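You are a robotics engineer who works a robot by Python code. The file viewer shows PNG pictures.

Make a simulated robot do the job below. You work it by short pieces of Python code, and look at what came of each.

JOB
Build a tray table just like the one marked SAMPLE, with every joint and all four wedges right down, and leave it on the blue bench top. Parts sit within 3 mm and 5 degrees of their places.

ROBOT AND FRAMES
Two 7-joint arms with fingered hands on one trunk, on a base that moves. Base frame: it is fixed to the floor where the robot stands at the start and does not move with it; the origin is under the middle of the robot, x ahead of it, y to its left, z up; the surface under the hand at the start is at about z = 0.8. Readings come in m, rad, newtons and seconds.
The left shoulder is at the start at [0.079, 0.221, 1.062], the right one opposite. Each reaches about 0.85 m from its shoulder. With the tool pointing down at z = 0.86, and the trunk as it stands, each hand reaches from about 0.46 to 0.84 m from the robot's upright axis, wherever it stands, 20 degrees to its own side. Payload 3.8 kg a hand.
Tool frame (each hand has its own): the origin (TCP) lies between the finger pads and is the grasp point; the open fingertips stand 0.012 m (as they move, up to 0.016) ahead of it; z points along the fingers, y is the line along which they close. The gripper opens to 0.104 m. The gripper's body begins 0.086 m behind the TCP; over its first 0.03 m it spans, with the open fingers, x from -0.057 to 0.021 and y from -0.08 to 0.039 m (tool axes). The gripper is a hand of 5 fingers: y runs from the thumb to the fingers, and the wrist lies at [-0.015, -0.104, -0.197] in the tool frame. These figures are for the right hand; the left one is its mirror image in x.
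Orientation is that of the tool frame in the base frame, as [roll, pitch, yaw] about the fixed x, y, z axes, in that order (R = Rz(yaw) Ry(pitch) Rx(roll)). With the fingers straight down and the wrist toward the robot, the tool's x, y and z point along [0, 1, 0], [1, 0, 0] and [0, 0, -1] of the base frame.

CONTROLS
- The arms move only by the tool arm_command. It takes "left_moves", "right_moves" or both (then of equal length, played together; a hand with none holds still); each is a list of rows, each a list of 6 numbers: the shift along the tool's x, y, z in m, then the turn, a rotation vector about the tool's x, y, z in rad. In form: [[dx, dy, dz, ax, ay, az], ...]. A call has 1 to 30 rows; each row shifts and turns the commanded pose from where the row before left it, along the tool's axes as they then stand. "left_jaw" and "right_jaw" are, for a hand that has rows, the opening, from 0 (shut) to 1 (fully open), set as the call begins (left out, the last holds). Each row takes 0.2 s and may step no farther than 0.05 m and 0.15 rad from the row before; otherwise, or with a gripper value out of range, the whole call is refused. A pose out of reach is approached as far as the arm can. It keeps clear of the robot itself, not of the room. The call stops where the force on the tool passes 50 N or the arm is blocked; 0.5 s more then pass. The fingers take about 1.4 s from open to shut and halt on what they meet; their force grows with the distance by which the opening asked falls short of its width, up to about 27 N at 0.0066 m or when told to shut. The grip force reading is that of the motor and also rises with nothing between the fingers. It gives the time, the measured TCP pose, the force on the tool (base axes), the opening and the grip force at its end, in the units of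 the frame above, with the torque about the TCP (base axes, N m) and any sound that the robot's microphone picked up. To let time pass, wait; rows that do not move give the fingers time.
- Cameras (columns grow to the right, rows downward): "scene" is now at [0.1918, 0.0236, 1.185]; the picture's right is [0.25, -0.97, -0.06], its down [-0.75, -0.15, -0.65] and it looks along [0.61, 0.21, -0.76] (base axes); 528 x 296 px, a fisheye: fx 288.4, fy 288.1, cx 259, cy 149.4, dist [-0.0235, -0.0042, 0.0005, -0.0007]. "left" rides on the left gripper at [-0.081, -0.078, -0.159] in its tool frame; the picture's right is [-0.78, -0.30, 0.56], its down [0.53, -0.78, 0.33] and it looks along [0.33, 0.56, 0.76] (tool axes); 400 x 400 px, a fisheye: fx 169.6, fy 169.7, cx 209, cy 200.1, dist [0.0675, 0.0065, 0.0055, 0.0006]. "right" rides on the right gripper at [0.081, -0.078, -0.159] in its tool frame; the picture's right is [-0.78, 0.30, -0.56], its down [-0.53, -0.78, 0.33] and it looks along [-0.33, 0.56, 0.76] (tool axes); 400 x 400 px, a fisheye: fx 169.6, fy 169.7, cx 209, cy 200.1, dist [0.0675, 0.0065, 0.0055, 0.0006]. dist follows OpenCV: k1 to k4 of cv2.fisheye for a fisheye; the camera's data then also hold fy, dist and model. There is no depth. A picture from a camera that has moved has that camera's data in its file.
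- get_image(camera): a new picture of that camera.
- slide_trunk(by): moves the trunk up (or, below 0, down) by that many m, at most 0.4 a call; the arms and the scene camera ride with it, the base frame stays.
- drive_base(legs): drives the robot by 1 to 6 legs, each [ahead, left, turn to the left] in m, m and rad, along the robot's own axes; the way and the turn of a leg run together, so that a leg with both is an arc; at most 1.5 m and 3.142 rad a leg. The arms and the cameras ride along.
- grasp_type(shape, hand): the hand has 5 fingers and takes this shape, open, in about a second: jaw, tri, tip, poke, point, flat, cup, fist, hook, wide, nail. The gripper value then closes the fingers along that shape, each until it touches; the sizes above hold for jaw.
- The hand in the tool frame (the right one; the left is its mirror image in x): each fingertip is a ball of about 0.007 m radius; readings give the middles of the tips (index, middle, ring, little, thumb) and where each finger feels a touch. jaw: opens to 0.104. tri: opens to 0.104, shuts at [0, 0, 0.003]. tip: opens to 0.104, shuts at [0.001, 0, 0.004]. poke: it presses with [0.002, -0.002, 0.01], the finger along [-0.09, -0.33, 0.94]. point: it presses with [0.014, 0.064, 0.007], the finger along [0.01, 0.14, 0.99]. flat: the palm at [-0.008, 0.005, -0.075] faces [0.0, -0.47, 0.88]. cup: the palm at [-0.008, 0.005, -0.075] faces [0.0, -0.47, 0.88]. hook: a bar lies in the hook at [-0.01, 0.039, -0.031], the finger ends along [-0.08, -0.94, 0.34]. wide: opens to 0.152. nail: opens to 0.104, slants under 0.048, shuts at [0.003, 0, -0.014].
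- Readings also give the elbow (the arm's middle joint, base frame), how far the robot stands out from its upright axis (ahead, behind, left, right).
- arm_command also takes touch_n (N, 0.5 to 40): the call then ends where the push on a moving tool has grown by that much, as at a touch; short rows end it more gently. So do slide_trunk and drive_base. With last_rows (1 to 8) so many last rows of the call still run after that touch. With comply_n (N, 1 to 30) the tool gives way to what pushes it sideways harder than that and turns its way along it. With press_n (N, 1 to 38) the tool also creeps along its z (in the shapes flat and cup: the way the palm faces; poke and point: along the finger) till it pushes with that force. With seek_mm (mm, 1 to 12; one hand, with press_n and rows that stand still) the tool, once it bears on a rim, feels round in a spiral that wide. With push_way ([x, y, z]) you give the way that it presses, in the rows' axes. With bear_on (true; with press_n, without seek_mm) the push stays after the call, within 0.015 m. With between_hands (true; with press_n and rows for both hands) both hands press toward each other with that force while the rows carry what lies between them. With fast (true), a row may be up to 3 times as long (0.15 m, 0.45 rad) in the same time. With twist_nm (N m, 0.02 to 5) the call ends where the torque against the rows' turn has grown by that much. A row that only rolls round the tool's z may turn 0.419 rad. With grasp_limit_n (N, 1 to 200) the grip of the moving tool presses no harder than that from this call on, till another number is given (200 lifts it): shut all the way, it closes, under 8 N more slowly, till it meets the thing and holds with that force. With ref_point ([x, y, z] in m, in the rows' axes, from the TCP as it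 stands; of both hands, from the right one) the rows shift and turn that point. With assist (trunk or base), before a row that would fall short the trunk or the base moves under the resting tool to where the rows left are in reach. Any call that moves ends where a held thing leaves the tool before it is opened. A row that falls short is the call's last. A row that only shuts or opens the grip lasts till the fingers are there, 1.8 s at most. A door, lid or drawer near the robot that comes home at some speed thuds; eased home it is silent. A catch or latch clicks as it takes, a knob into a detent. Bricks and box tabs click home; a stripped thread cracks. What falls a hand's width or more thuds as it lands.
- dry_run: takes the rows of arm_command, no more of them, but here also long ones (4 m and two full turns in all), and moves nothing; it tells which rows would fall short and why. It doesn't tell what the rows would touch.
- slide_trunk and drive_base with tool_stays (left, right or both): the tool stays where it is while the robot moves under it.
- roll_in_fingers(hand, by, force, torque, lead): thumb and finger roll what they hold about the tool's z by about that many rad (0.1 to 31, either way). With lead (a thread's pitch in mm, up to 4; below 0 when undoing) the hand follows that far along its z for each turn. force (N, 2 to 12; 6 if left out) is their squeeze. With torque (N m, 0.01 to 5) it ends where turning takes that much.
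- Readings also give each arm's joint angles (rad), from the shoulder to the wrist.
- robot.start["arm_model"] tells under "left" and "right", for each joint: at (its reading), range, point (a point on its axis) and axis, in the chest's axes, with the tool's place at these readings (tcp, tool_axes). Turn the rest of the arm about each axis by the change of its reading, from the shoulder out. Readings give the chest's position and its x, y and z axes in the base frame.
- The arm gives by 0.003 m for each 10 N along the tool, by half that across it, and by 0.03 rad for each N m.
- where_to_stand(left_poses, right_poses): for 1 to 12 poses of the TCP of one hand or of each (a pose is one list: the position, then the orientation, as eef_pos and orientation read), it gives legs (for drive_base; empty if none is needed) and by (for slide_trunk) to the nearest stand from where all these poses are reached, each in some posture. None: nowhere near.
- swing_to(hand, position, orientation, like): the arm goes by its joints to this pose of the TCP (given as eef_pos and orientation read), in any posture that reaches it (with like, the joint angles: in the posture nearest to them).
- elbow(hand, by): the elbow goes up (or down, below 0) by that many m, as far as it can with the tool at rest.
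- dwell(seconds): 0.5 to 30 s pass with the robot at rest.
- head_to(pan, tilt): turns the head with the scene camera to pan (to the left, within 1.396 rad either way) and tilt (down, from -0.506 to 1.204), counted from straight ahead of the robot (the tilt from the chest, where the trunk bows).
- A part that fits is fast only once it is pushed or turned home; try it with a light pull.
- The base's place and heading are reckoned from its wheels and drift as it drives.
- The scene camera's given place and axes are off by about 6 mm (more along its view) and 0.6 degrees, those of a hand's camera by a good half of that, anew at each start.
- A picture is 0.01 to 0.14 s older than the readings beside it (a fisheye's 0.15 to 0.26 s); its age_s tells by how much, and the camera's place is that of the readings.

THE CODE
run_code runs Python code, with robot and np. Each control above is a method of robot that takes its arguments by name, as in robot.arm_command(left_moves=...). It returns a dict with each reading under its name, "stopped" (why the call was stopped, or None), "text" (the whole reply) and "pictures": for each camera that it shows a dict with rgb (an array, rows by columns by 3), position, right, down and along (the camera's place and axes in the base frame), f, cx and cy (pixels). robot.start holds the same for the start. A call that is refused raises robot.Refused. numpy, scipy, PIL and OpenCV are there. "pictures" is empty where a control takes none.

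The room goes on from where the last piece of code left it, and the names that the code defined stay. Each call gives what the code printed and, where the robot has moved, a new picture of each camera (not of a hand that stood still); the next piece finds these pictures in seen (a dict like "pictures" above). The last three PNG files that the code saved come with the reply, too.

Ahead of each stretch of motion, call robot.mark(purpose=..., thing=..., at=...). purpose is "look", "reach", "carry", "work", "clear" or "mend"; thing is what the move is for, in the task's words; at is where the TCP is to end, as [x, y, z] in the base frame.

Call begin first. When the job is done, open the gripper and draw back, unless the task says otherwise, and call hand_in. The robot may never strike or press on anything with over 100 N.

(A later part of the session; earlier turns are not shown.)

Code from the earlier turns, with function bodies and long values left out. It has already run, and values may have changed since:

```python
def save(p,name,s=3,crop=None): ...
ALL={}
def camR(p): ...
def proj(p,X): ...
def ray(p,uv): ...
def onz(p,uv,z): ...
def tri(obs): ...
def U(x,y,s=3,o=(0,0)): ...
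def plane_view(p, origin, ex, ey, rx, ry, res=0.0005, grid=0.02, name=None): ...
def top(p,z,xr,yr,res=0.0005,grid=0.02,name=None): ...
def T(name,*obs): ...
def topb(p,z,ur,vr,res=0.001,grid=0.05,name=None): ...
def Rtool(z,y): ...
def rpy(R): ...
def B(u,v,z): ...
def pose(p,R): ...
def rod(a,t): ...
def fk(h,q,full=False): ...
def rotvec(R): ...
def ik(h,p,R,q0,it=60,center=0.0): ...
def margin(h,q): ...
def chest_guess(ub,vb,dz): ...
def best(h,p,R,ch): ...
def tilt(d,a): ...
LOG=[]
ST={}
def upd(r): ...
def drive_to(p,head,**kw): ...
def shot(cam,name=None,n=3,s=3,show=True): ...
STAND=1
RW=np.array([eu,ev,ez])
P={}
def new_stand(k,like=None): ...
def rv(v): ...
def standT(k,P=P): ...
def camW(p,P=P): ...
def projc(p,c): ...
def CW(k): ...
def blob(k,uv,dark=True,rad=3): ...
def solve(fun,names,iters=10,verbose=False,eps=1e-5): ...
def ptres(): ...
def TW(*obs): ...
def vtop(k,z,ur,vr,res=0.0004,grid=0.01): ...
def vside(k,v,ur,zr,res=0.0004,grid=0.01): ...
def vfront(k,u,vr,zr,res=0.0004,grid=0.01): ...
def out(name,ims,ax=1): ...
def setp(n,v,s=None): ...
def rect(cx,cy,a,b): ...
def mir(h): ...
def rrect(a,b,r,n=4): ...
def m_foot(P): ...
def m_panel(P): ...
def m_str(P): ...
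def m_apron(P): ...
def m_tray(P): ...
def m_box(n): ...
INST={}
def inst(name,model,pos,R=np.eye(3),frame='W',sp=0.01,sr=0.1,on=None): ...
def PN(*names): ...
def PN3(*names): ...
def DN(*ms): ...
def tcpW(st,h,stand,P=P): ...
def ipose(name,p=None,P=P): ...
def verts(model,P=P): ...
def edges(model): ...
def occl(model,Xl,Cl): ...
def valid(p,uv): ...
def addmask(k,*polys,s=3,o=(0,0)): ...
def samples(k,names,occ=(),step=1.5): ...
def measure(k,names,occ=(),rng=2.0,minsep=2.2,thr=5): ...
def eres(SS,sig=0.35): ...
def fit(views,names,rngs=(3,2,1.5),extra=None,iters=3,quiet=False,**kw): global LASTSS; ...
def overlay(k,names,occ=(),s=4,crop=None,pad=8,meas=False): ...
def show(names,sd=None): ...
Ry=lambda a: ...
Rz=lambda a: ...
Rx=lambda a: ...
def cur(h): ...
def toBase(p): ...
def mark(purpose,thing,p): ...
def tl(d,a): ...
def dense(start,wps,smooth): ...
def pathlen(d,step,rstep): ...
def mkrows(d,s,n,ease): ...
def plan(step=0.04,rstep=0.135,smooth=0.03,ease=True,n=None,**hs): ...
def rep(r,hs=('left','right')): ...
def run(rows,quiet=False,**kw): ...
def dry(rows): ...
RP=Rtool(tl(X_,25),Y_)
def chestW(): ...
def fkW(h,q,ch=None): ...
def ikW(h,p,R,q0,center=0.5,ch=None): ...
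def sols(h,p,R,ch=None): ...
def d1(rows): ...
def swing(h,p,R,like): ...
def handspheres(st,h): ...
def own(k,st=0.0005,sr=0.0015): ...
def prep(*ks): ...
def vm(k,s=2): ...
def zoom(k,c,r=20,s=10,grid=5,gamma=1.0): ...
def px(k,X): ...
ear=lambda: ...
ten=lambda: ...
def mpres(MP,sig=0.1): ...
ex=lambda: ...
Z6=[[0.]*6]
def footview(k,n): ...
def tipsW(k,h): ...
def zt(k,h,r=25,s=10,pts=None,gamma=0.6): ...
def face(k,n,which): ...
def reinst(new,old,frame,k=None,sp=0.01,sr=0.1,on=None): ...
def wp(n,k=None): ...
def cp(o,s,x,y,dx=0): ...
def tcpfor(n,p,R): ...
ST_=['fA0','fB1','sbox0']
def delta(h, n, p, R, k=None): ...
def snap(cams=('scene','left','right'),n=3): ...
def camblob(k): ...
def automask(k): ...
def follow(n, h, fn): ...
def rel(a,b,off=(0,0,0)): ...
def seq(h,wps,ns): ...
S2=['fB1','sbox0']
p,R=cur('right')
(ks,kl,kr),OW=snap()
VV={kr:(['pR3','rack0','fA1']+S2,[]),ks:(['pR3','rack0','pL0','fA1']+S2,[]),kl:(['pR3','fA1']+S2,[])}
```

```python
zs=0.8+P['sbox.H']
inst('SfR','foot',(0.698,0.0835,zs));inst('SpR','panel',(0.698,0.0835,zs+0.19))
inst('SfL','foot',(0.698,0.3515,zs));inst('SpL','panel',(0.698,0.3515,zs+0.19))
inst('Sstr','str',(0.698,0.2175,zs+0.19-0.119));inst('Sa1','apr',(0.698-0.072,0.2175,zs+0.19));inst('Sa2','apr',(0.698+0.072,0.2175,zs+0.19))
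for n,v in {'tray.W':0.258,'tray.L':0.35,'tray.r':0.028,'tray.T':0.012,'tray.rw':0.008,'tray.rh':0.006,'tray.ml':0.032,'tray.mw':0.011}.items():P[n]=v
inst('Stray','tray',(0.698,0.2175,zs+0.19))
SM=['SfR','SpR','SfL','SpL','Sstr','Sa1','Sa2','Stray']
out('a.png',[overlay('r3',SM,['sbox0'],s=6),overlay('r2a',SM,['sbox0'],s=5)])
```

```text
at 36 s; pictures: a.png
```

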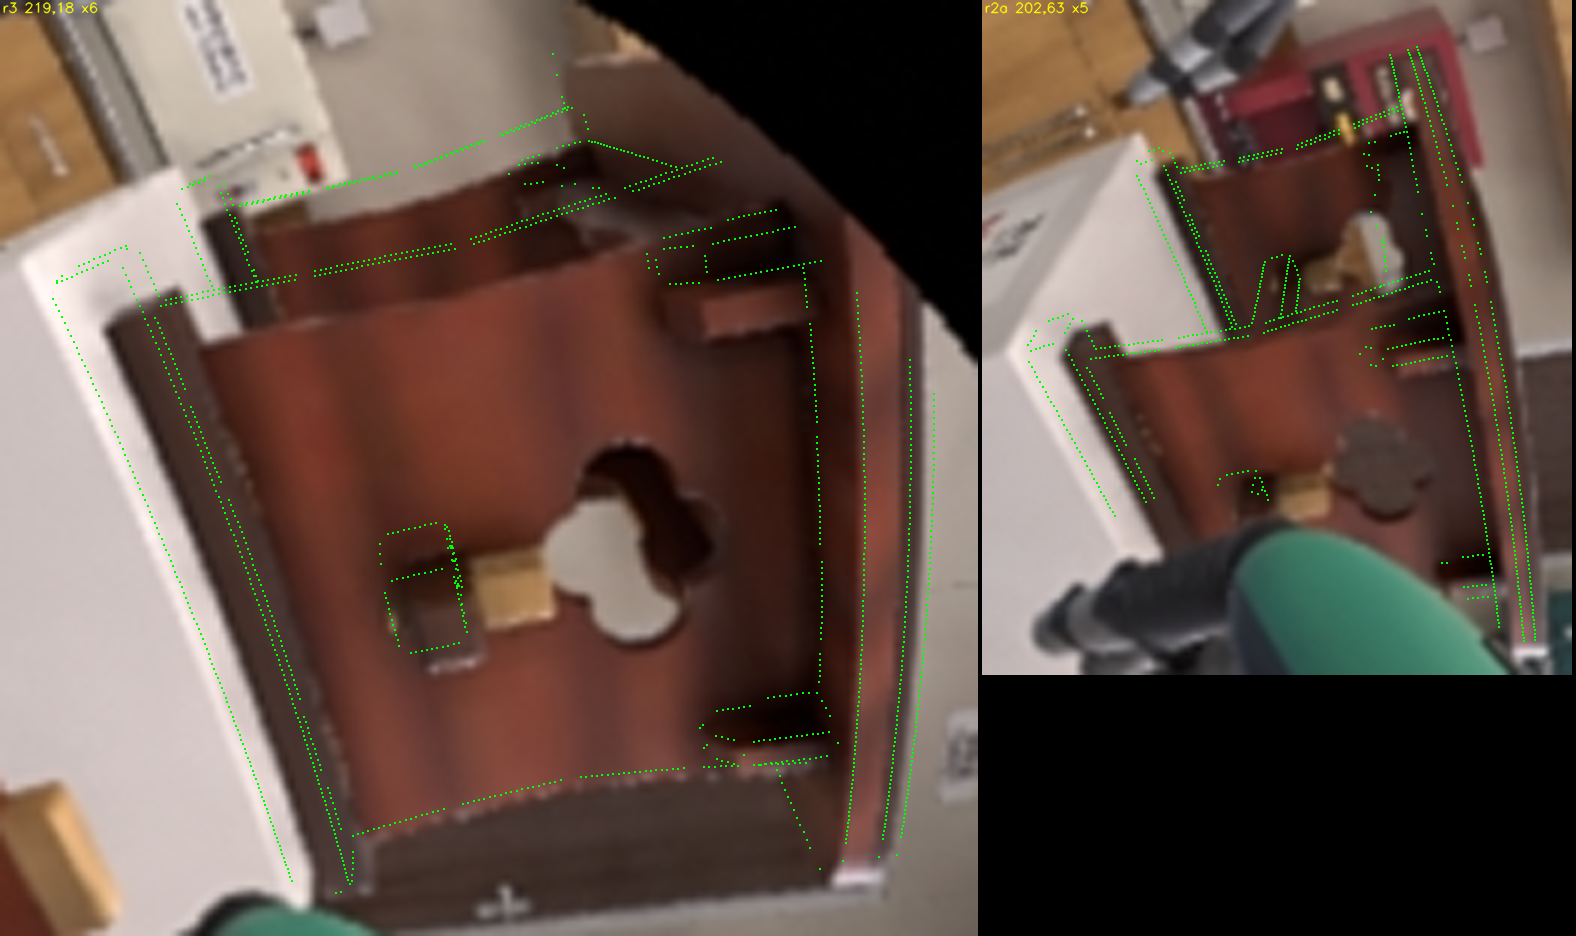

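```python
inst('SfR','foot',(0.705,0.0835,zs),sp=0.03)
for n,m,p in [('SpR','panel',(0,0,0.19)),('SfL','foot',(0,0.268,0)),('SpL','panel',(0,0.268,0.19)),('Sstr','str',(0,0.134,0.071)),('Sa1','apr',(-0.072,0.134,0.19)),('Sa2','apr',(0.072,0.134,0.19)),('Stray','tray',(0,0.134,0.19))]: inst(n,m,p,frame='SfR',sp=0.003)
M=[('SfR',(-0.115,-0.015,0),{'r3':cp((219,18),6,106,328),'s3':U(678,119),'r1':U(186,211),'r2a':cp((202,63),5,1062,357,982),'s1':U(753,646)}),
   ('SfR',(0.115,-0.015,0),{'r1':U(400,132)}),('SfR',(-0.115,0.015,0),{'s3':U(629,120),'s1':U(703,647)}),
   ('SfL',(-0.115,-0.015,0),{'r3':cp((219,18),6,201,225),'r2a':cp((202,63),5,1157,172,982)})]
solve(lambda:mpres(M,0.7),['SfR.x','SfR.y','SfR.z','SfR.rz']);wp('SfR');print(np.round(mpres(M,1),1))
VS={k:(SM,['sbox0']) for k in('r2','r3','r4','r2a','r1','l1','s1','s3','s5')}
fit(VS,['SfR.x','SfR.y','SfR.z','SfR.rz'],rngs=(3,2))
nm=['SfR.x','SfR.y','SfR.z','SfR.rz','SpR.z','SpL.z','SfL.y','SpL.y','Sstr.z','Sstr.y','Sa1.z','Sa2.z','Stray.z','Stray.y','tray.W','tray.L','tray.T','tray.r']
sd=fit(VS,nm,rngs=(2,1.5,1.5));show(nm,sd)
out('a.png',[overlay('r3',SM,['sbox0'],s=6),overlay('l1',SM,['sbox0'],s=4)])
out('b.png',[vside('r3',P['SfR.y']-0.005,(0.58,0.84),(0.99,1.22),0.0003,0),zoom('s1',(255,150),(22,25),14,10,0.7)])
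```

```text
SfR [ 717.4  104.  1001.9] rot mrad [ 0.   0.  -3.1]
[ 0.2 -0.1  0.1 -0.  -0.5  0.4 -0.2  0.7  0.4 -0.4 -0.9  0.9 -0.4 -0.1
 -0.2 -0.4  0.3 -0.4 -0.3  1.5]
n 4114 mad px 0.290
n 4187 mad px 0.157
SfR.x 716.8(0.1)  SfR.y 104.5(0.0)  SfR.z 1000.1(0.0)  SfR.rz 0.7(0.4)  SpR.z 191.4(0.1)  SpL.z 189.6(0.4)  SfL.y 268.6(0.2)  SpL.y 270.3(0.2)  Sstr.z 71.0(0.1)  Sstr.y 132.5(0.2)  Sa1.z 191.1(0.1)  Sa2.z 191.7(0.3)  Stray.z 191.9(0.1)  Stray.y 131.5(0.6)  tray.W 263.3(0.4)  tray.L 352.0(1.2)  tray.T 11.4(0.0)  tray.r 31.7(0.7)
at 36 s; pictures: a.png, b.png
```

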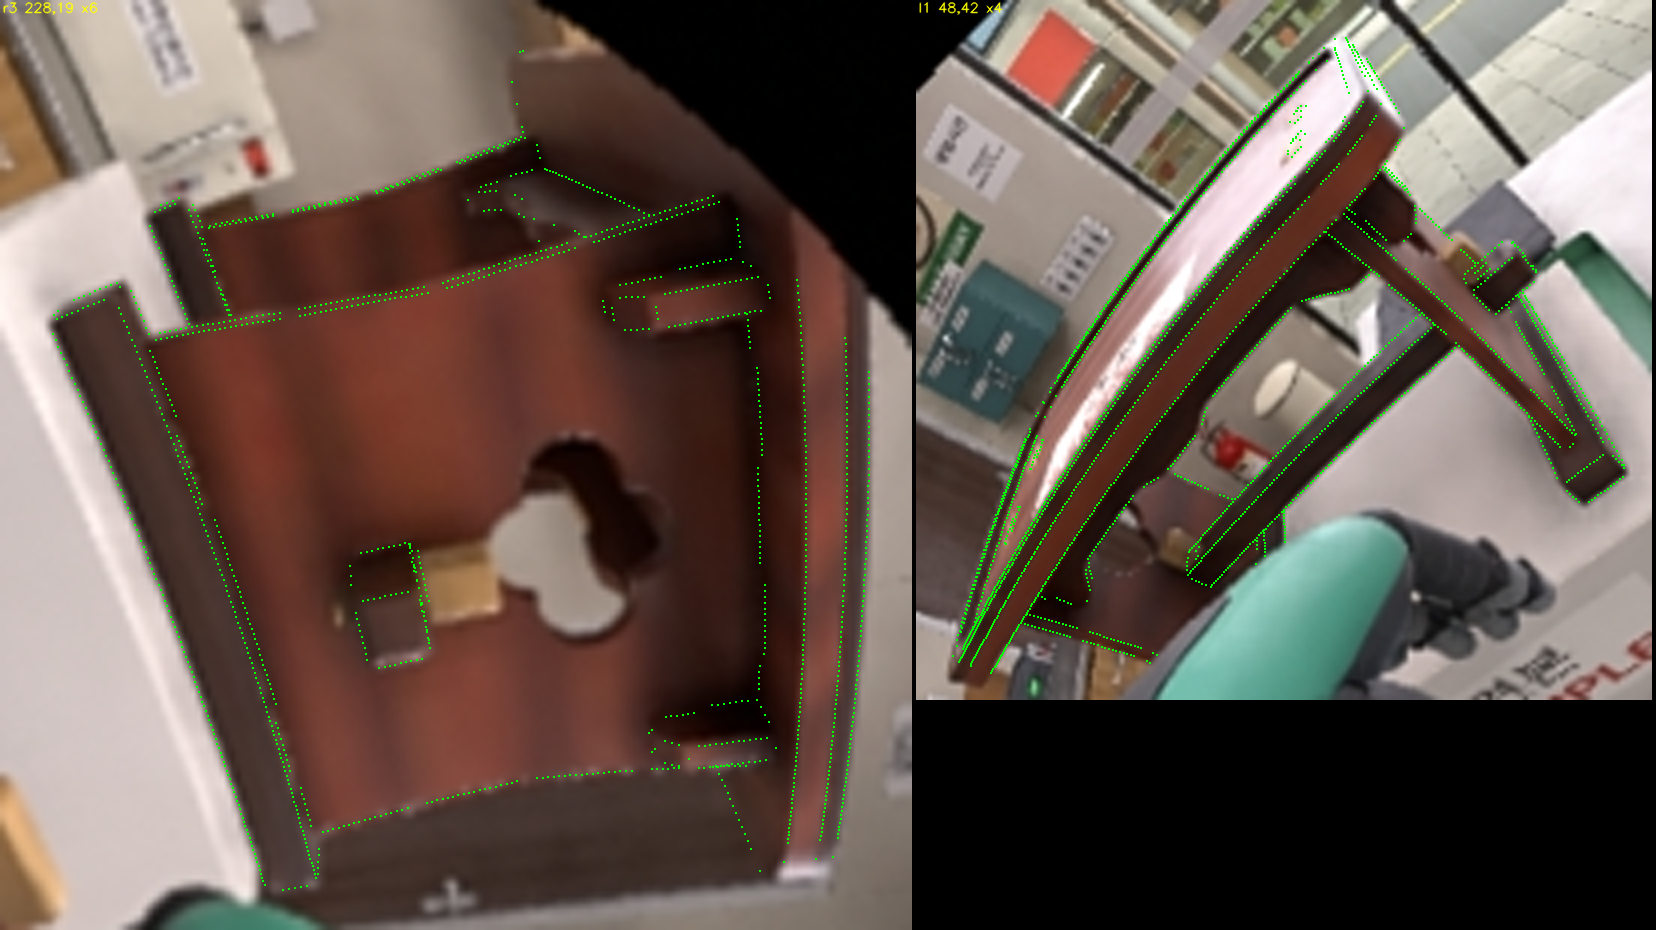

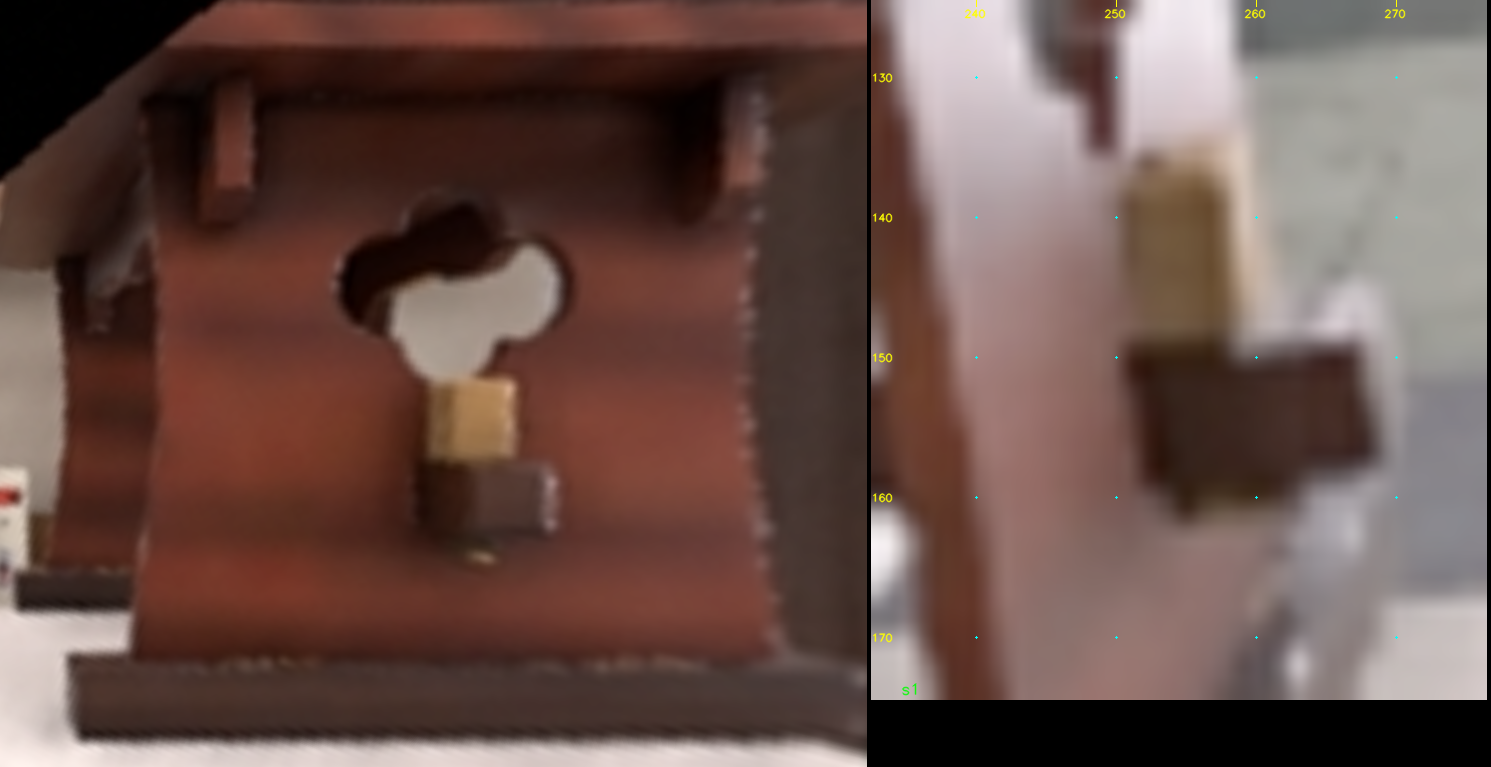

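```python
p,R=cur('right')
mark("carry","side panel with its foot",(0.418,-0.13,0.978))
follow('pR3','right',lambda:run(seq('right',[(p+[0,0,-0.0035],R),(p+[-0.008,-0.024,-0.0035],R)],[2,4])))
(ks,kl,kr),OW=snap()
reinst('fA2','fA1','W');P['fA2.x']-=0.007;P['fA2.y']-=0.020
out('a.png',[overlay(ks,['pR3','fA2'],s=4),overlay(kl,['pR3','fA2'],s=4)])
```

```text
t 37.1 stopped: None
  right [428.4 116.6 978.7] z [ 0.396  0.043 -0.917] y [-0.105  0.994  0.001] F [ 0.7  0.3 -2.2] T [0.04 0.   0.02] open 0.0001 grip 27.0 q [ 2.    0.25 -1.46  1.73  1.52 -0.98 -0.25]
  > right_touch: [[0.0059, 0.0015, 0.0037], [-0.0102, 0.0002, 0.0046], [-0.0264, -0.003, 0.0], [-0.0415, -0.0026, -0.0126], [-0.0001, -0.0088, 0.0034]]
  > right joints allow a turn about the tool's z of: [2.793, -1.745]
at 37 s; pictures: scene, right, a.png
```

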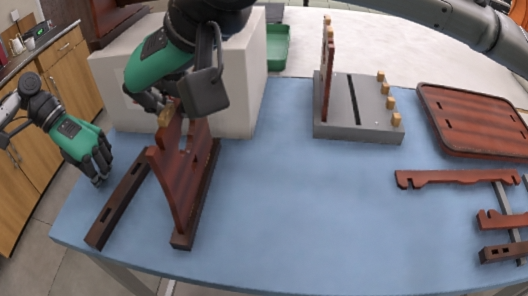

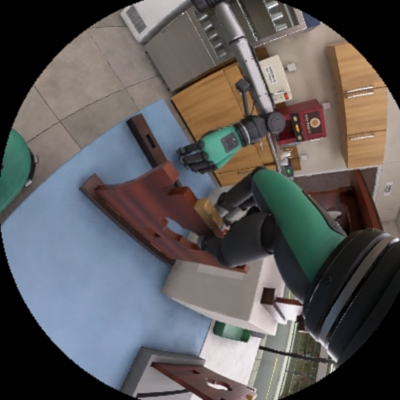

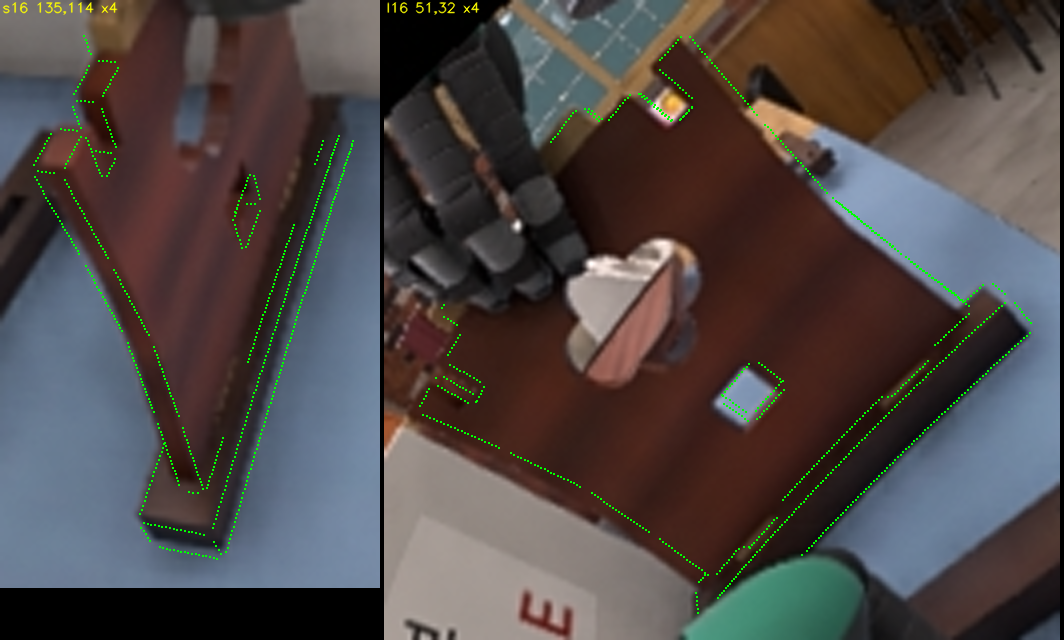

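```python
P['pR3.rx']+=0.025;P['pR3.ry']-=0.02;P['fA2.x']+=0.002;P['fA2.y']+=0.002;P['fA2.rz']+=0.015;P['pR3.rz']+=0.015
VV={kr:(['pR3','rack0','fA2']+S2,[]),ks:(['pR3','rack0','pL0','fA2']+S2,[]),kl:(['pR3','fA2']+S2,[])}
sd=fit(VV,PN('pR3','fA2'),rngs=(4,3));sd=fit(VV,PN('pR3','fA2')+OW,rngs=(2,1.5));rel('pR3','fA2',(0,0,-P['panel.H']));wp('fA2');wp('pR3')
out('a.png',[overlay(ks,['pR3','fA2'],s=4),overlay(kl,['pR3','fA2'],s=4)])
```

```text
n 2182 mad px 0.284
n 2270 mad px 0.113
pR3 in fA2 [-0.85 -0.52 24.91] rot mrad [ 31.9 -16.2  -2.7]
fA2 [434.1 122.6 799.1] rot mrad [ 8.   6.5 24. ]
pR3 [431.9 115.1 992.3] rot mrad [40.1 -9.3 21.1]
at 37 s; pictures: a.png
```

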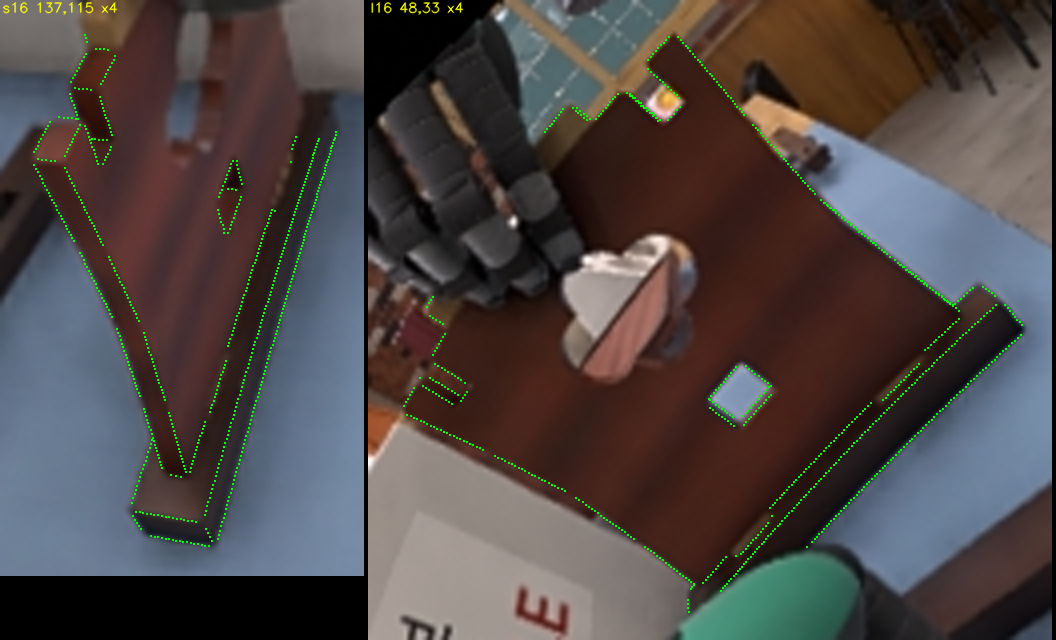

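```python
def moveinst(names,D,t0,t1):
    for n in names:
        R,t=ipose(n);inst(n,INST[n]['model'],t1+D@(t-t0),D@R,'W')
tg=delta('right','pR3',(0.421,0.0,0.9922),Rx(0.008))
R0_,t0_=ipose('pR3')
follow('pR3','right',lambda:run(plan(right=[tg],step=0.02)))
(ks,kl,kr),OW=snap()
inst('fA2','foot',(0.423,0.004,0.8))
out('a.png',[overlay(ks,['pR3','fA2'],s=4),overlay(kl,['pR3','fA2'],s=5),overlay(kr,['pR3','fA2'],s=4)])
```

```text
t 38.9 stopped: None
  right [418.6   1.1 980.4] z [ 0.388  0.009 -0.922] y [-0.09   0.996 -0.028] F [-0.2  0.2 -2.7] T [-0.   -0.03  0.  ] open 0.0001 grip 27.2 q [ 2.    0.62 -1.43  2.02  1.62 -1.03 -0.33]
  > right_touch: [[0.0063, 0.0015, 0.004], [-0.0107, -0.0009, 0.0041], [-0.0272, -0.0006, 0.0004], [-0.0417, -0.0026, -0.0121], [-0.0013, -0.0087, 0.0027]]
  > right joints allow a turn about the tool's z of: [2.967, -2.793]
at 39 s; pictures: scene, right, a.png
```

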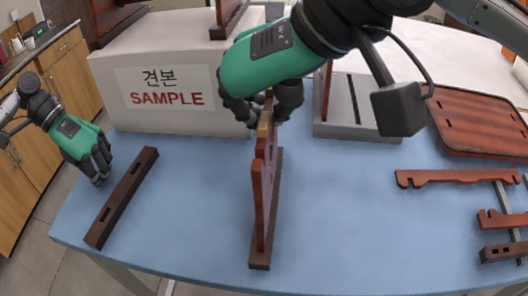

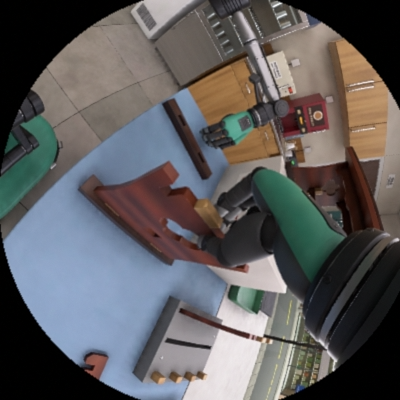

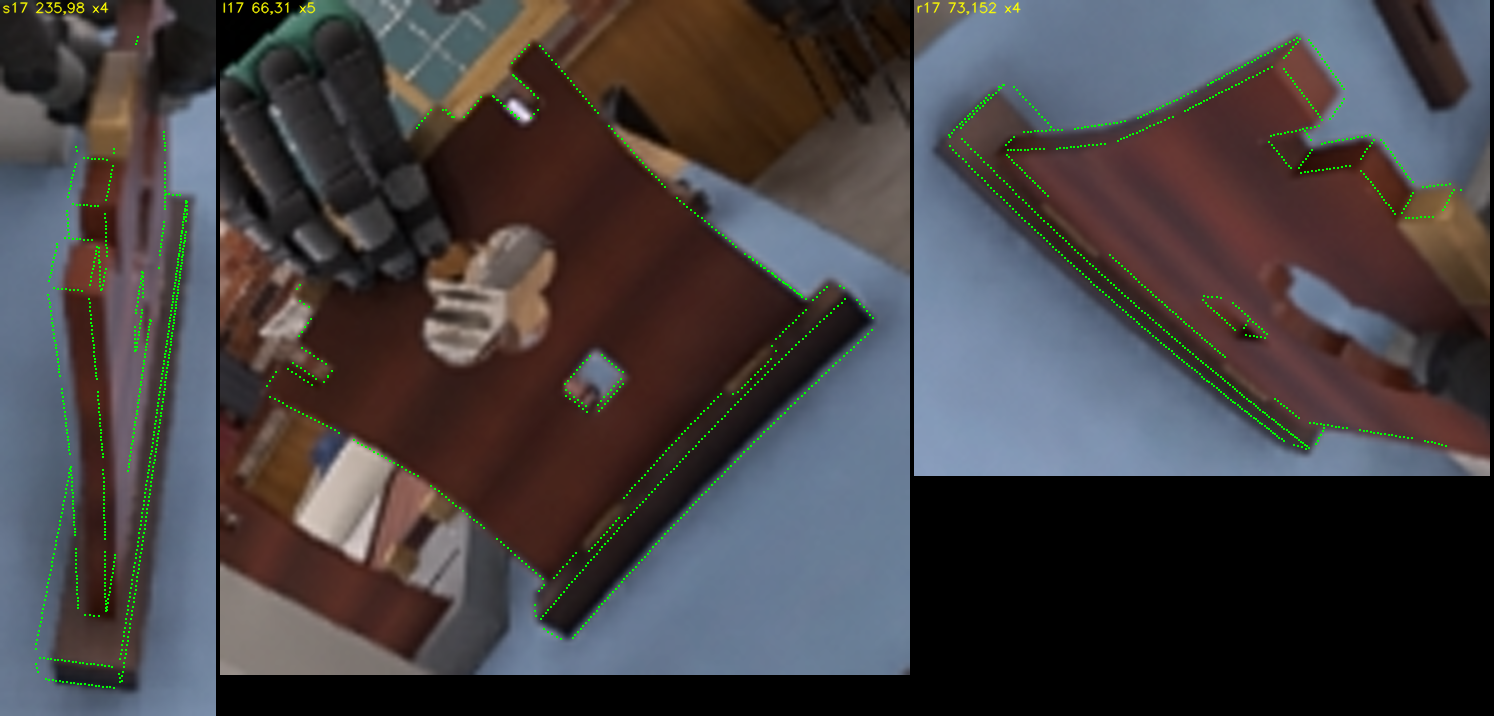

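```python
P['pR3.rz']+=0.03;P['fA2.rz']+=0.03;P['fA2.y']-=0.003;P['pR3.y']-=0.001
def fit3(parts,static,occ=(),keys=None,rngs=(4,3),params=None,own=True):
    keys=keys or LASTK
    VV={k:(list(parts)+list(static),list(occ)) for k in keys};nm=params if params is not None else PN(*parts)
    if rngs: fit({k:(list(parts),list(static)+list(occ)) for k in keys},nm,rngs=rngs,quiet=True)
    return fit(VV,nm+([n for k in keys for n in PN('o_'+k)] if own else []),rngs=(2,1.5))
_snap=snap
def snap(*a,**k):
    global LASTK
    r=_snap(*a,**k);LASTK=r[0];return r
LASTK=[ks,kl,kr];STAT=['fB1','sbox0','rack0','pL0']
fit3(['pR3','fA2'],STAT);rel('pR3','fA2',(0,0,-P['panel.H']));wp('fA2');wp('pR3')
tg=delta('right','pR3',(0.415,-0.105,0.9915),Rx(0.0))
follow('pR3','right',lambda:run(plan(right=[tg],step=0.02)))
(ks,kl,kr),OW=snap()
inst('fA2','foot',(0.416,-0.104,0.8))
fit3(['pR3','fA2'],STAT);rel('pR3','fA2',(0,0,-P['panel.H']));wp('fA2');wp('pR3')
out('a.png',[overlay(ks,['pR3','fA2'],s=4),overlay(kl,['pR3','fA2'],s=5),overlay(kr,['pR3','fA2'],s=4)])
```

```text
n 2278 mad px 0.118
pR3 in fA2 [-0.22 -0.45 25.67] rot mrad [ 2.6 -4.4  2.8]
fA2 [ 4.214e+02 -2.000e-01  8.003e+02] rot mrad [ 3.7  4.8 10.7]
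pR3 [421.4  -1.9 994.3] rot mrad [ 6.4  0.4 13.4]
t 40.8 stopped: None
  right [ 411.6 -101.1  976.3] z [ 0.385 -0.006 -0.923] y [-0.073  0.997 -0.037] F [-0.2  0.7 -1.2] T [0.04 0.   0.02] open 0.0001 grip 26.8 q [ 1.93  0.97 -1.36  2.18  1.74 -1.07 -0.53]
  > right_touch: [[0.0051, 0.0028, 0.0045], [-0.0101, 0.0007, 0.0045], [-0.0275, -0.0011, 0.0001], [-0.0415, -0.0028, -0.0112], [-0.0009, -0.0086, 0.0028]]
  > right joints allow a turn about the tool's z of: [2.793, -2.967]
n 2061 mad px 0.107
pR3 in fA2 [-0.58 -0.66 23.57] rot mrad [25.9 -7.3 -1.2]
fA2 [ 414.2 -103.1  800.7] rot mrad [-7.9  7.3  7.4]
pR3 [ 413.9 -106.7  992.7] rot mrad [18.   0.1  6.2]
at 41 s; pictures: scene, right, a.png
```

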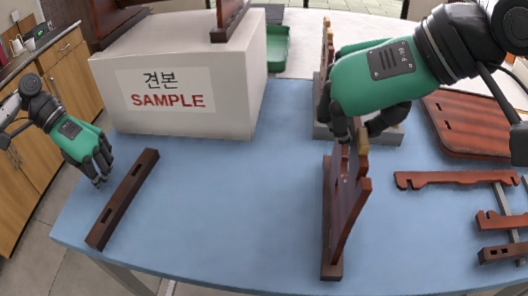

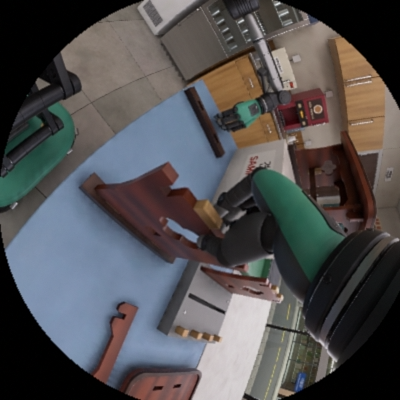

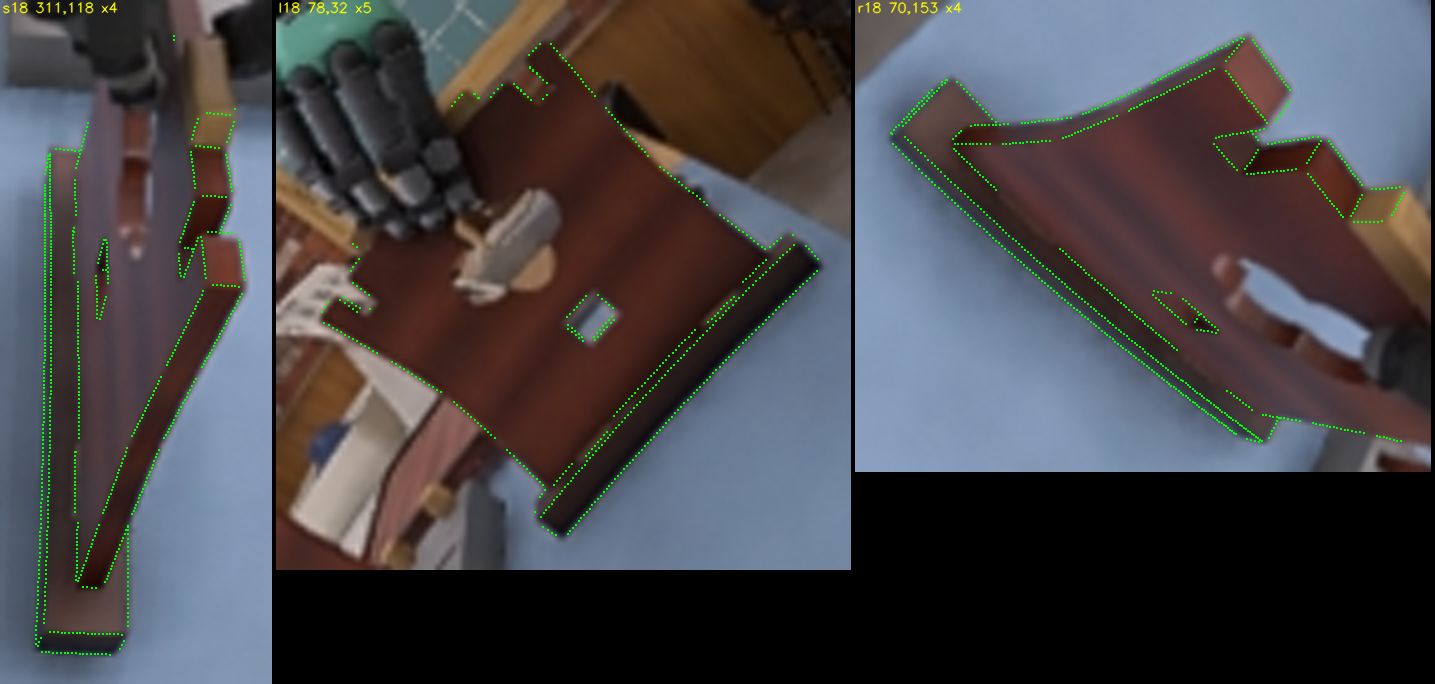

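```python
p,R=cur('right')
follow('pR3','right',lambda:run(seq('right',[(p+[0,0.003,-0.005],R)],[3])))
mark("clear","side panel",p+[0,0,0.06])
run({'right_moves':Z6},right_jaw=0.4,quiet=True)
RP2=Rz(0.07)@RP;gR2=np.array([0.7003,-0.0850,0.978])
p,R=cur('right')
w=[(p+[0,0,0.062],R),(np.array([0.56,-0.095,1.05]),RP2),(gR2+[-0.015,0,0.062],RP2),(gR2+[-0.004,0,0.035],RP2)]
rows=plan(right=w,step=0.035,smooth=0.02)
t=robot.dry_run(**rows)['text'].split('\n')[0];print(t)
mark("reach","second side panel",gR2)
if 'short' not in t: run(rows)
(ks,kl,kr),OW=snap()
P['pR3.z']=0.990;P['pR3.rx']=0
fit3(['pR3','fA2'],STAT);rel('pR3','fA2',(0,0,-P['panel.H']));wp('fA2');wp('pR3');show(PN('o_'+kr))
out('a.png',[overlay(ks,['pR3','fA2'],s=4),overlay(kr,['pL0','rack0'],s=4)])
```

```text
t 41.8 stopped: None
  right [411.5 -99.  975.4] z [ 0.39  -0.007 -0.921] y [-0.072  0.997 -0.038] F [ 0.8 -0.8  6.1] T [-0.06 -0.05  0.04] open 0.0001 grip 27.2 q [ 1.93  0.96 -1.36  2.18  1.72 -1.07 -0.52]
  > right_touch: [[0.0062, 0.001, 0.004], [-0.0102, -0.0002, 0.0034], [-0.0268, -0.0007, 0.0], [-0.0417, -0.0023, -0.0119], [-0.0005, -0.0083, 0.0027]]
  > right joints allow a turn about the tool's z of: [2.793, -2.967]
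every row is in reach
t 46.6 stopped: None
  right [ 695.3  -86.  1006.9] z [ 0.417  0.032 -0.908] y [-0.07   0.998  0.003] F [-0.8  0.  -0.1] T [0.03 0.01 0.01] open 0.042 grip 0.0 q [ 1.94  0.14 -1.26  0.53  1.87 -1.28 -1.41]
  > right joints allow a turn about the tool's z of: [2.967, 0.0]
n 2215 mad px 0.152
pR3 in fA2 [ 1.000e-02 -4.600e-01  2.186e+01] rot mrad [25.7 -6.8 -5.2]
fA2 [ 412.1 -104.8  802.7] rot mrad [-26.8   7.4   5. ]
pR3 [ 412.3 -104.5  993. ] rot mrad [-1.1  0.6 -0.2]
o_r19.x 2.1  o_r19.y 1.8  o_r19.z 0.9  o_r19.rx -4.8  o_r19.ry 11.1  o_r19.rz 10.0
at 47 s; pictures: scene, right, a.png
```

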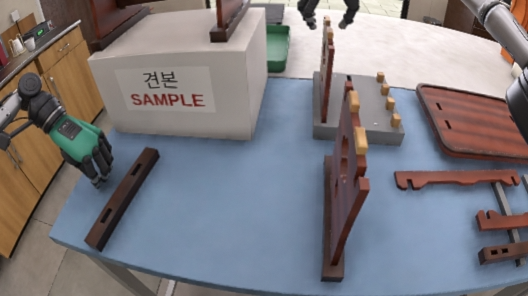

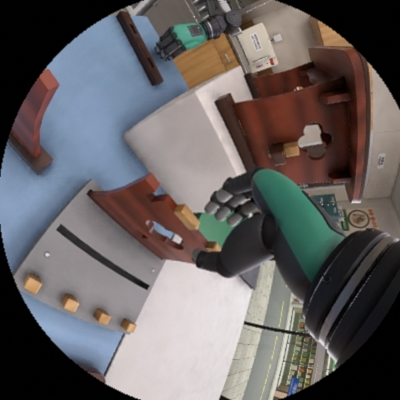

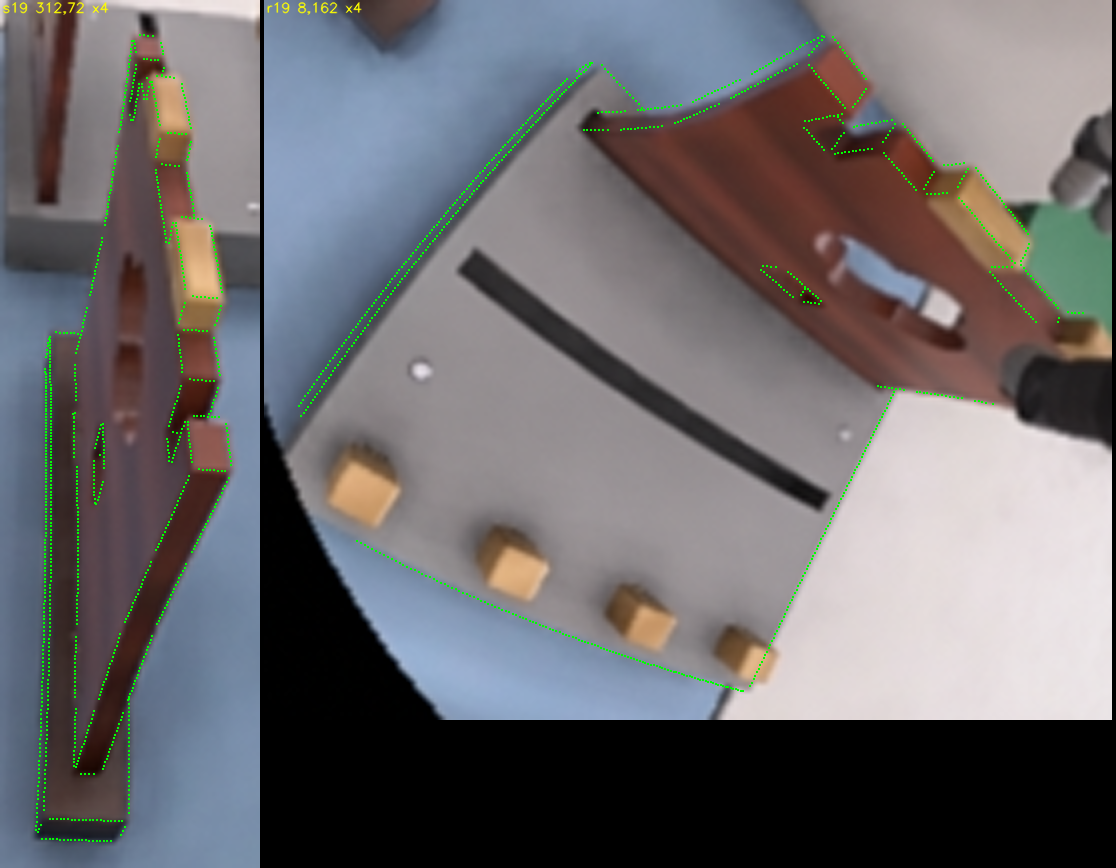

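```python
for L_ in LOG[-4:]: print(L_['time'],np.round(RW@L_['right_eef_pos'],4),L_['right_contact_force'],L_['right_opening'],L_['chest position'],L_['chest axes'][0],L_['robot x, y, heading'])
old=ALL[kr]
(kr2,),OW=snap(('right',))
print(np.abs(ALL[kr2]['rgb'].astype(float)-old['rgb']).mean(),ALL[kr2]['position']-old['position'])
out('a.png',[overlay(kr2,['pL0','rack0','sbox0','fB1','fA2','pR3'],s=4,crop=(0,0,260,350))])
```

```text
40.8 [ 0.4116 -0.1011  0.9763] [-0.5, 0.6, -1.2] 0.0001 [0.0213, -0.0477, 1.0745] [0.8895, 0.3886, -0.2403] [-0.0161, -0.0659, 0.409]
41.8 [ 0.4115 -0.099   0.9754] [1.0, -0.4, 6.1] 0.0001 [0.0208, -0.0481, 1.0746] [0.8897, 0.3886, -0.2395] [-0.016, -0.0659, 0.409]
43.7 [ 0.4119 -0.0986  0.9755] [0.2, -0.3, -0.1] 0.0417 [0.0212, -0.0479, 1.0745] [0.8896, 0.3886, -0.2401] [-0.0161, -0.0659, 0.409]
46.6 [ 0.6953 -0.086   1.0069] [-0.7, -0.3, -0.1] 0.042 [0.0213, -0.048, 1.0744] [0.8896, 0.3885, -0.2402] [-0.0161, -0.0659, 0.409]
2.301825 [0. 0. 0.]
at 47 s; pictures: a.png
```

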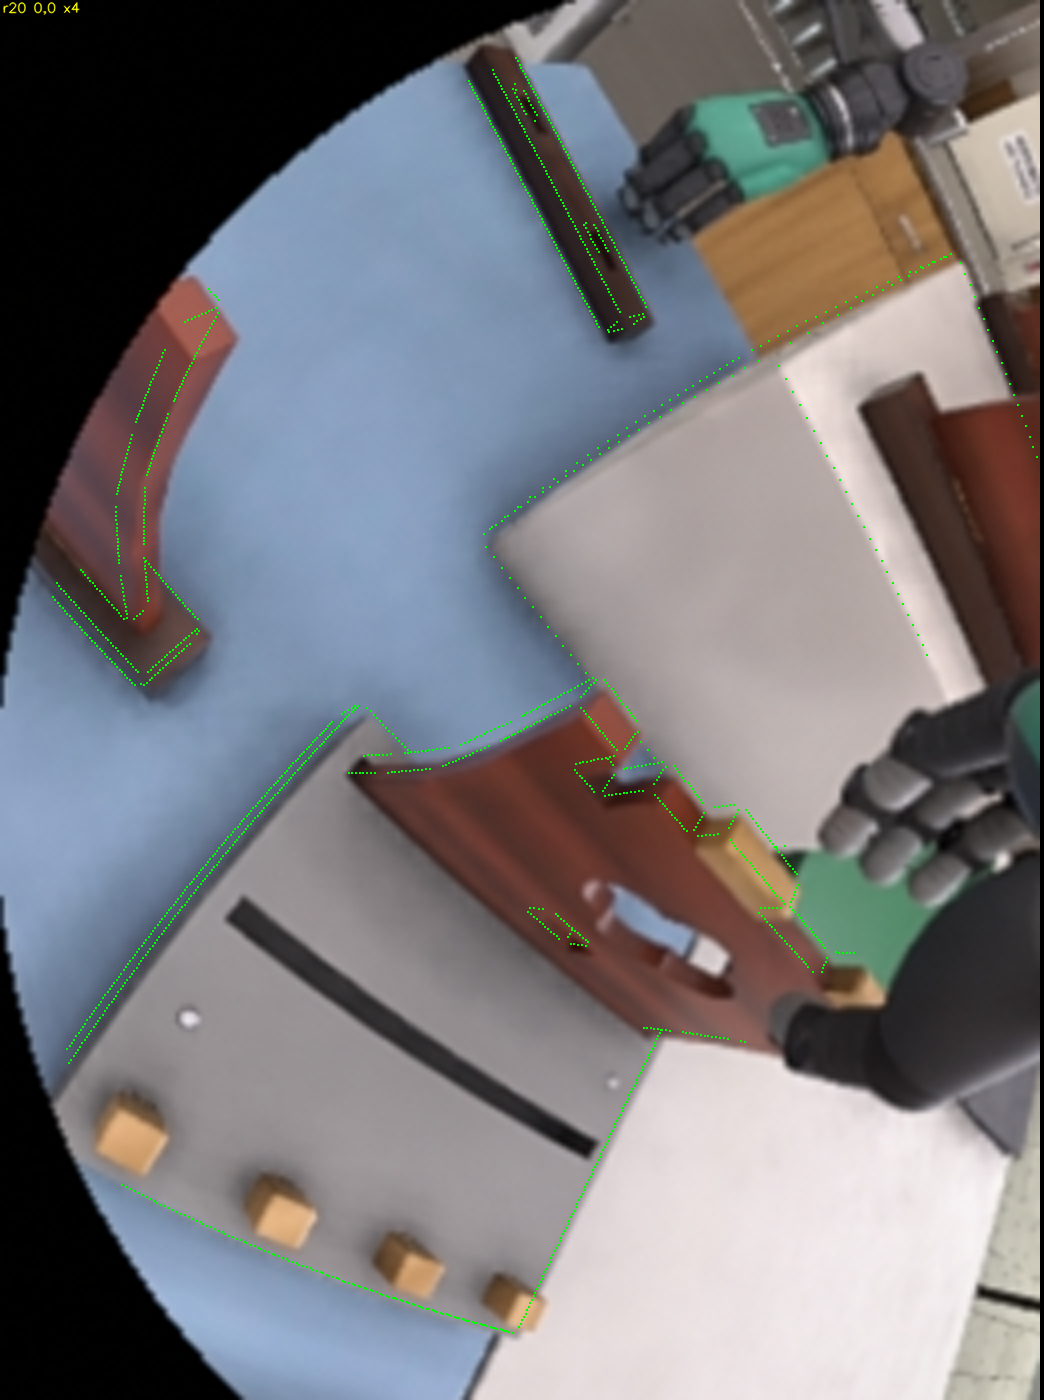

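```python
r=upd(robot.dwell(seconds=0.5));rep(r,['right'])
(ks,kl,kr),OW=snap()
print(np.abs(ALL[kr]['rgb'].astype(float)-old['rgb']).mean(),ALL[kr]['position']-old['position'],ALL[kr]['age_s'],old['age_s'])
out('a.png',[overlay(kr,['pL0','rack0','sbox0','fB1','fA2','pR3'],s=3,crop=(0,0,260,350))])
```

```text
t 47.1 stopped: None
  right [ 694.8  -86.2 1007.3] z [ 0.418  0.031 -0.908] y [-0.07   0.998  0.001] F [-0.2 -0.9 -0.1] T [-0.   -0.01  0.02] open 0.042 grip 0.0 q [ 1.94  0.15 -1.26  0.55  1.87 -1.27 -1.4 ]
  > left_mean force: [-0.06, -0.12, 0.09]
  > right_mean force: [0.09, 0.06, 0.26]
7.6967375 [-0.0028 -0.0006 -0.0005] 0.247 0.237
at 47 s; pictures: scene, a.png
```

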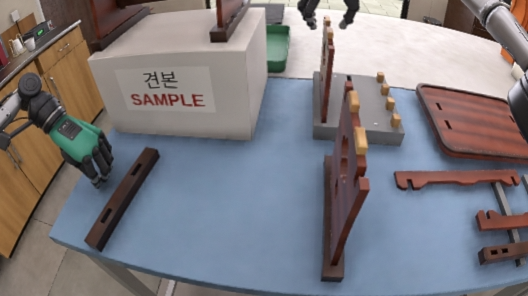

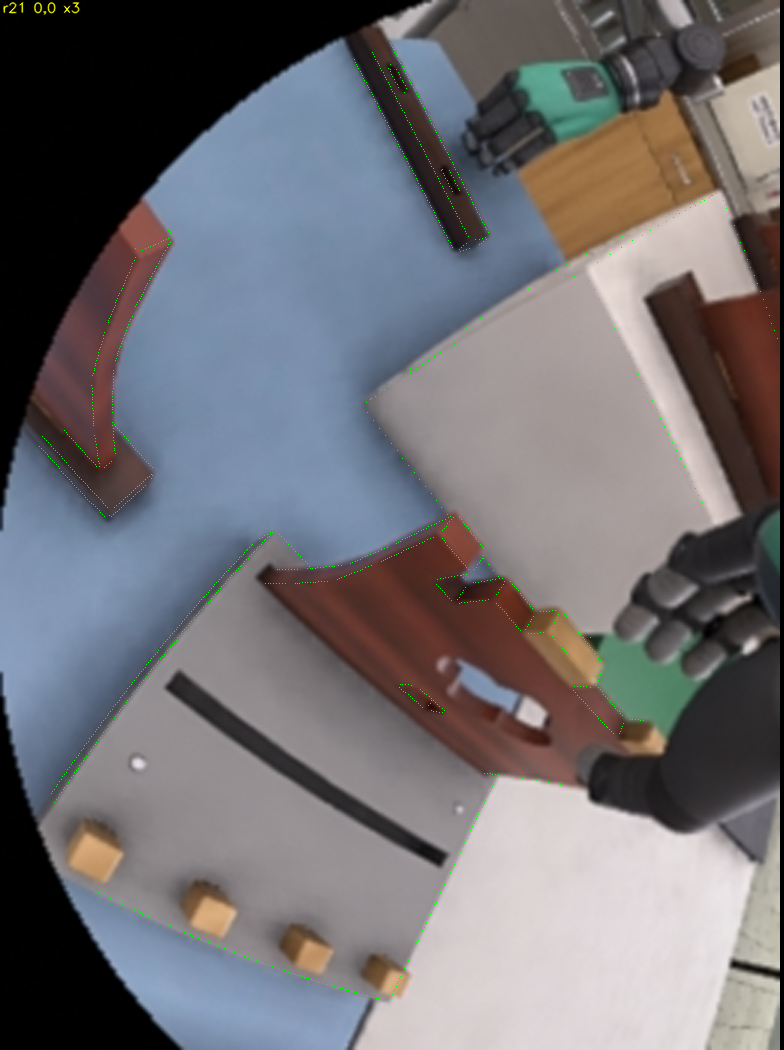

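```python
import re,ast
def cmdoff(h):
    t=robot.dry_run(**{h+'_moves':Z6})['text'];l=[x for x in t.split('\n') if x.startswith(h+' fingertips')][0]
    T=np.array(ast.literal_eval(l.split('frame):')[1].strip()));Rs,ts=standT(STAND);p,R=cur(h)
    return (T@Rs.T+ts-(np.array(ST[h+'_fingertips'])@R.T+p)).mean(0)
def snap(cams=('scene','left','right'),n=3,wait=True):
    global LASTK
    if wait: upd(robot.dwell(seconds=0.5))
    r=_snap(cams,n);LASTK=r[0];return r
print(np.round(cmdoff('right')*1000,1),np.round(cmdoff('left')*1000,1))
inst('fA3','foot',(0.4125,-0.1045,0),on='zb');reinst('pR4','pR3','W');P['pR4.z']=0.990
fit3(['pR4','fA3'],STAT,params=PN('pR4')+PN3('fA3'),rngs=(3,));rel('pR4','fA3',(0,0,-P['panel.H']));wp('fA3');wp('pR4');show(PN('o_'+kr))
run(plan(right=[(gR2,RP2)],step=0.012))
run({'right_moves':Z6},right_jaw=0)
if ST['right_grip_force']>22:
    p,R=cur('right');mark("carry","second side panel",p+[0,0,0.048])
    run(plan(right=[(p+[0,0,0.046],R)],step=0.012))
(ks,kl,kr),OW=snap()
reinst('pL1','pL0','W');P['pL1.z']+=0.046;P['pL1.rz']=-0.07;P['pL1.ry']=-0.02
out('a.png',[overlay(kr,['pL1'],['rack0'],s=5,pad=15),overlay(ks,['pL1'],['rack0'],s=6,pad=15)])
```

```text
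[1.2 2.  0.8] [-0.   0.7  0.5]
n 2429 mad px 0.143
pR4 in fA3 [9.100e-01 2.000e-02 2.321e+01] rot mrad [-1.8 -2.4 -2.5]
fA3 [ 413.7 -105.   800. ] rot mrad [0.  0.  5.5]
pR4 [ 414.2 -104.6  991.6] rot mrad [-1.8 -2.4  3.1]
o_r21.x 1.0  o_r21.y 0.5  o_r21.z -0.5  o_r21.rx 0.0  o_r21.ry 1.9  o_r21.rz -2.0
t 48.9 stopped: None
  right [702.1 -84.8 978.4] z [ 0.418  0.031 -0.908] y [-0.07   0.998  0.001] F [0.1 0.9 0.1] T [ 0.01 -0.03  0.02] open 0.042 grip 0.0 q [ 1.89  0.15 -1.26  0.55  1.85 -1.24 -1.43]
  > right joints allow a turn about the tool's z of: [2.967, 0.0]
t 51.1 stopped: None
  right [702.5 -84.6 978.3] z [ 0.42   0.031 -0.907] y [-0.073  0.997  0.001] F [-0.3 -0.4 -0.4] T [-0.05 -0.03  0.15] open 0.0027 grip 26.8 q [ 1.89  0.14 -1.26  0.54  1.85 -1.24 -1.44]
  > left_mean force: [-0.12, 0.01, -0.02]
  > right_mean force: [-0.08, 0.02, -0.01]
  > right_touch: [[0.0041, 0.0017, 0.0042], [-0.0106, 0.0006, 0.0045], [-0.0267, -0.0004, -0.0002], [-0.0413, -0.0003, -0.0098], [-0.0003, -0.0081, 0.0025]]
  > right joints allow a turn about the tool's z of: [2.967, 0.0]
t 52.5 stopped: None
  right [ 700.6  -83.7 1025.1] z [ 0.418  0.032 -0.908] y [-0.07   0.998  0.003] F [ 1.  -0.8 -1.6] T [0.01 0.01 0.  ] open 0.0014 grip 27.4 q [ 2.    0.03 -1.22  0.31  1.85 -1.33 -1.5 ]
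  > right_touch: [[0.0064, 0.0044, 0.0041], [-0.0105, 0.0016, 0.0021], [-0.0267, -0.0021, -0.0011], -, [0.0031, -0.0072, 0.0027]]
  > right joints allow a turn about the tool's z of: [2.793, 0.0]
at 53 s; pictures: scene, right, a.png
```

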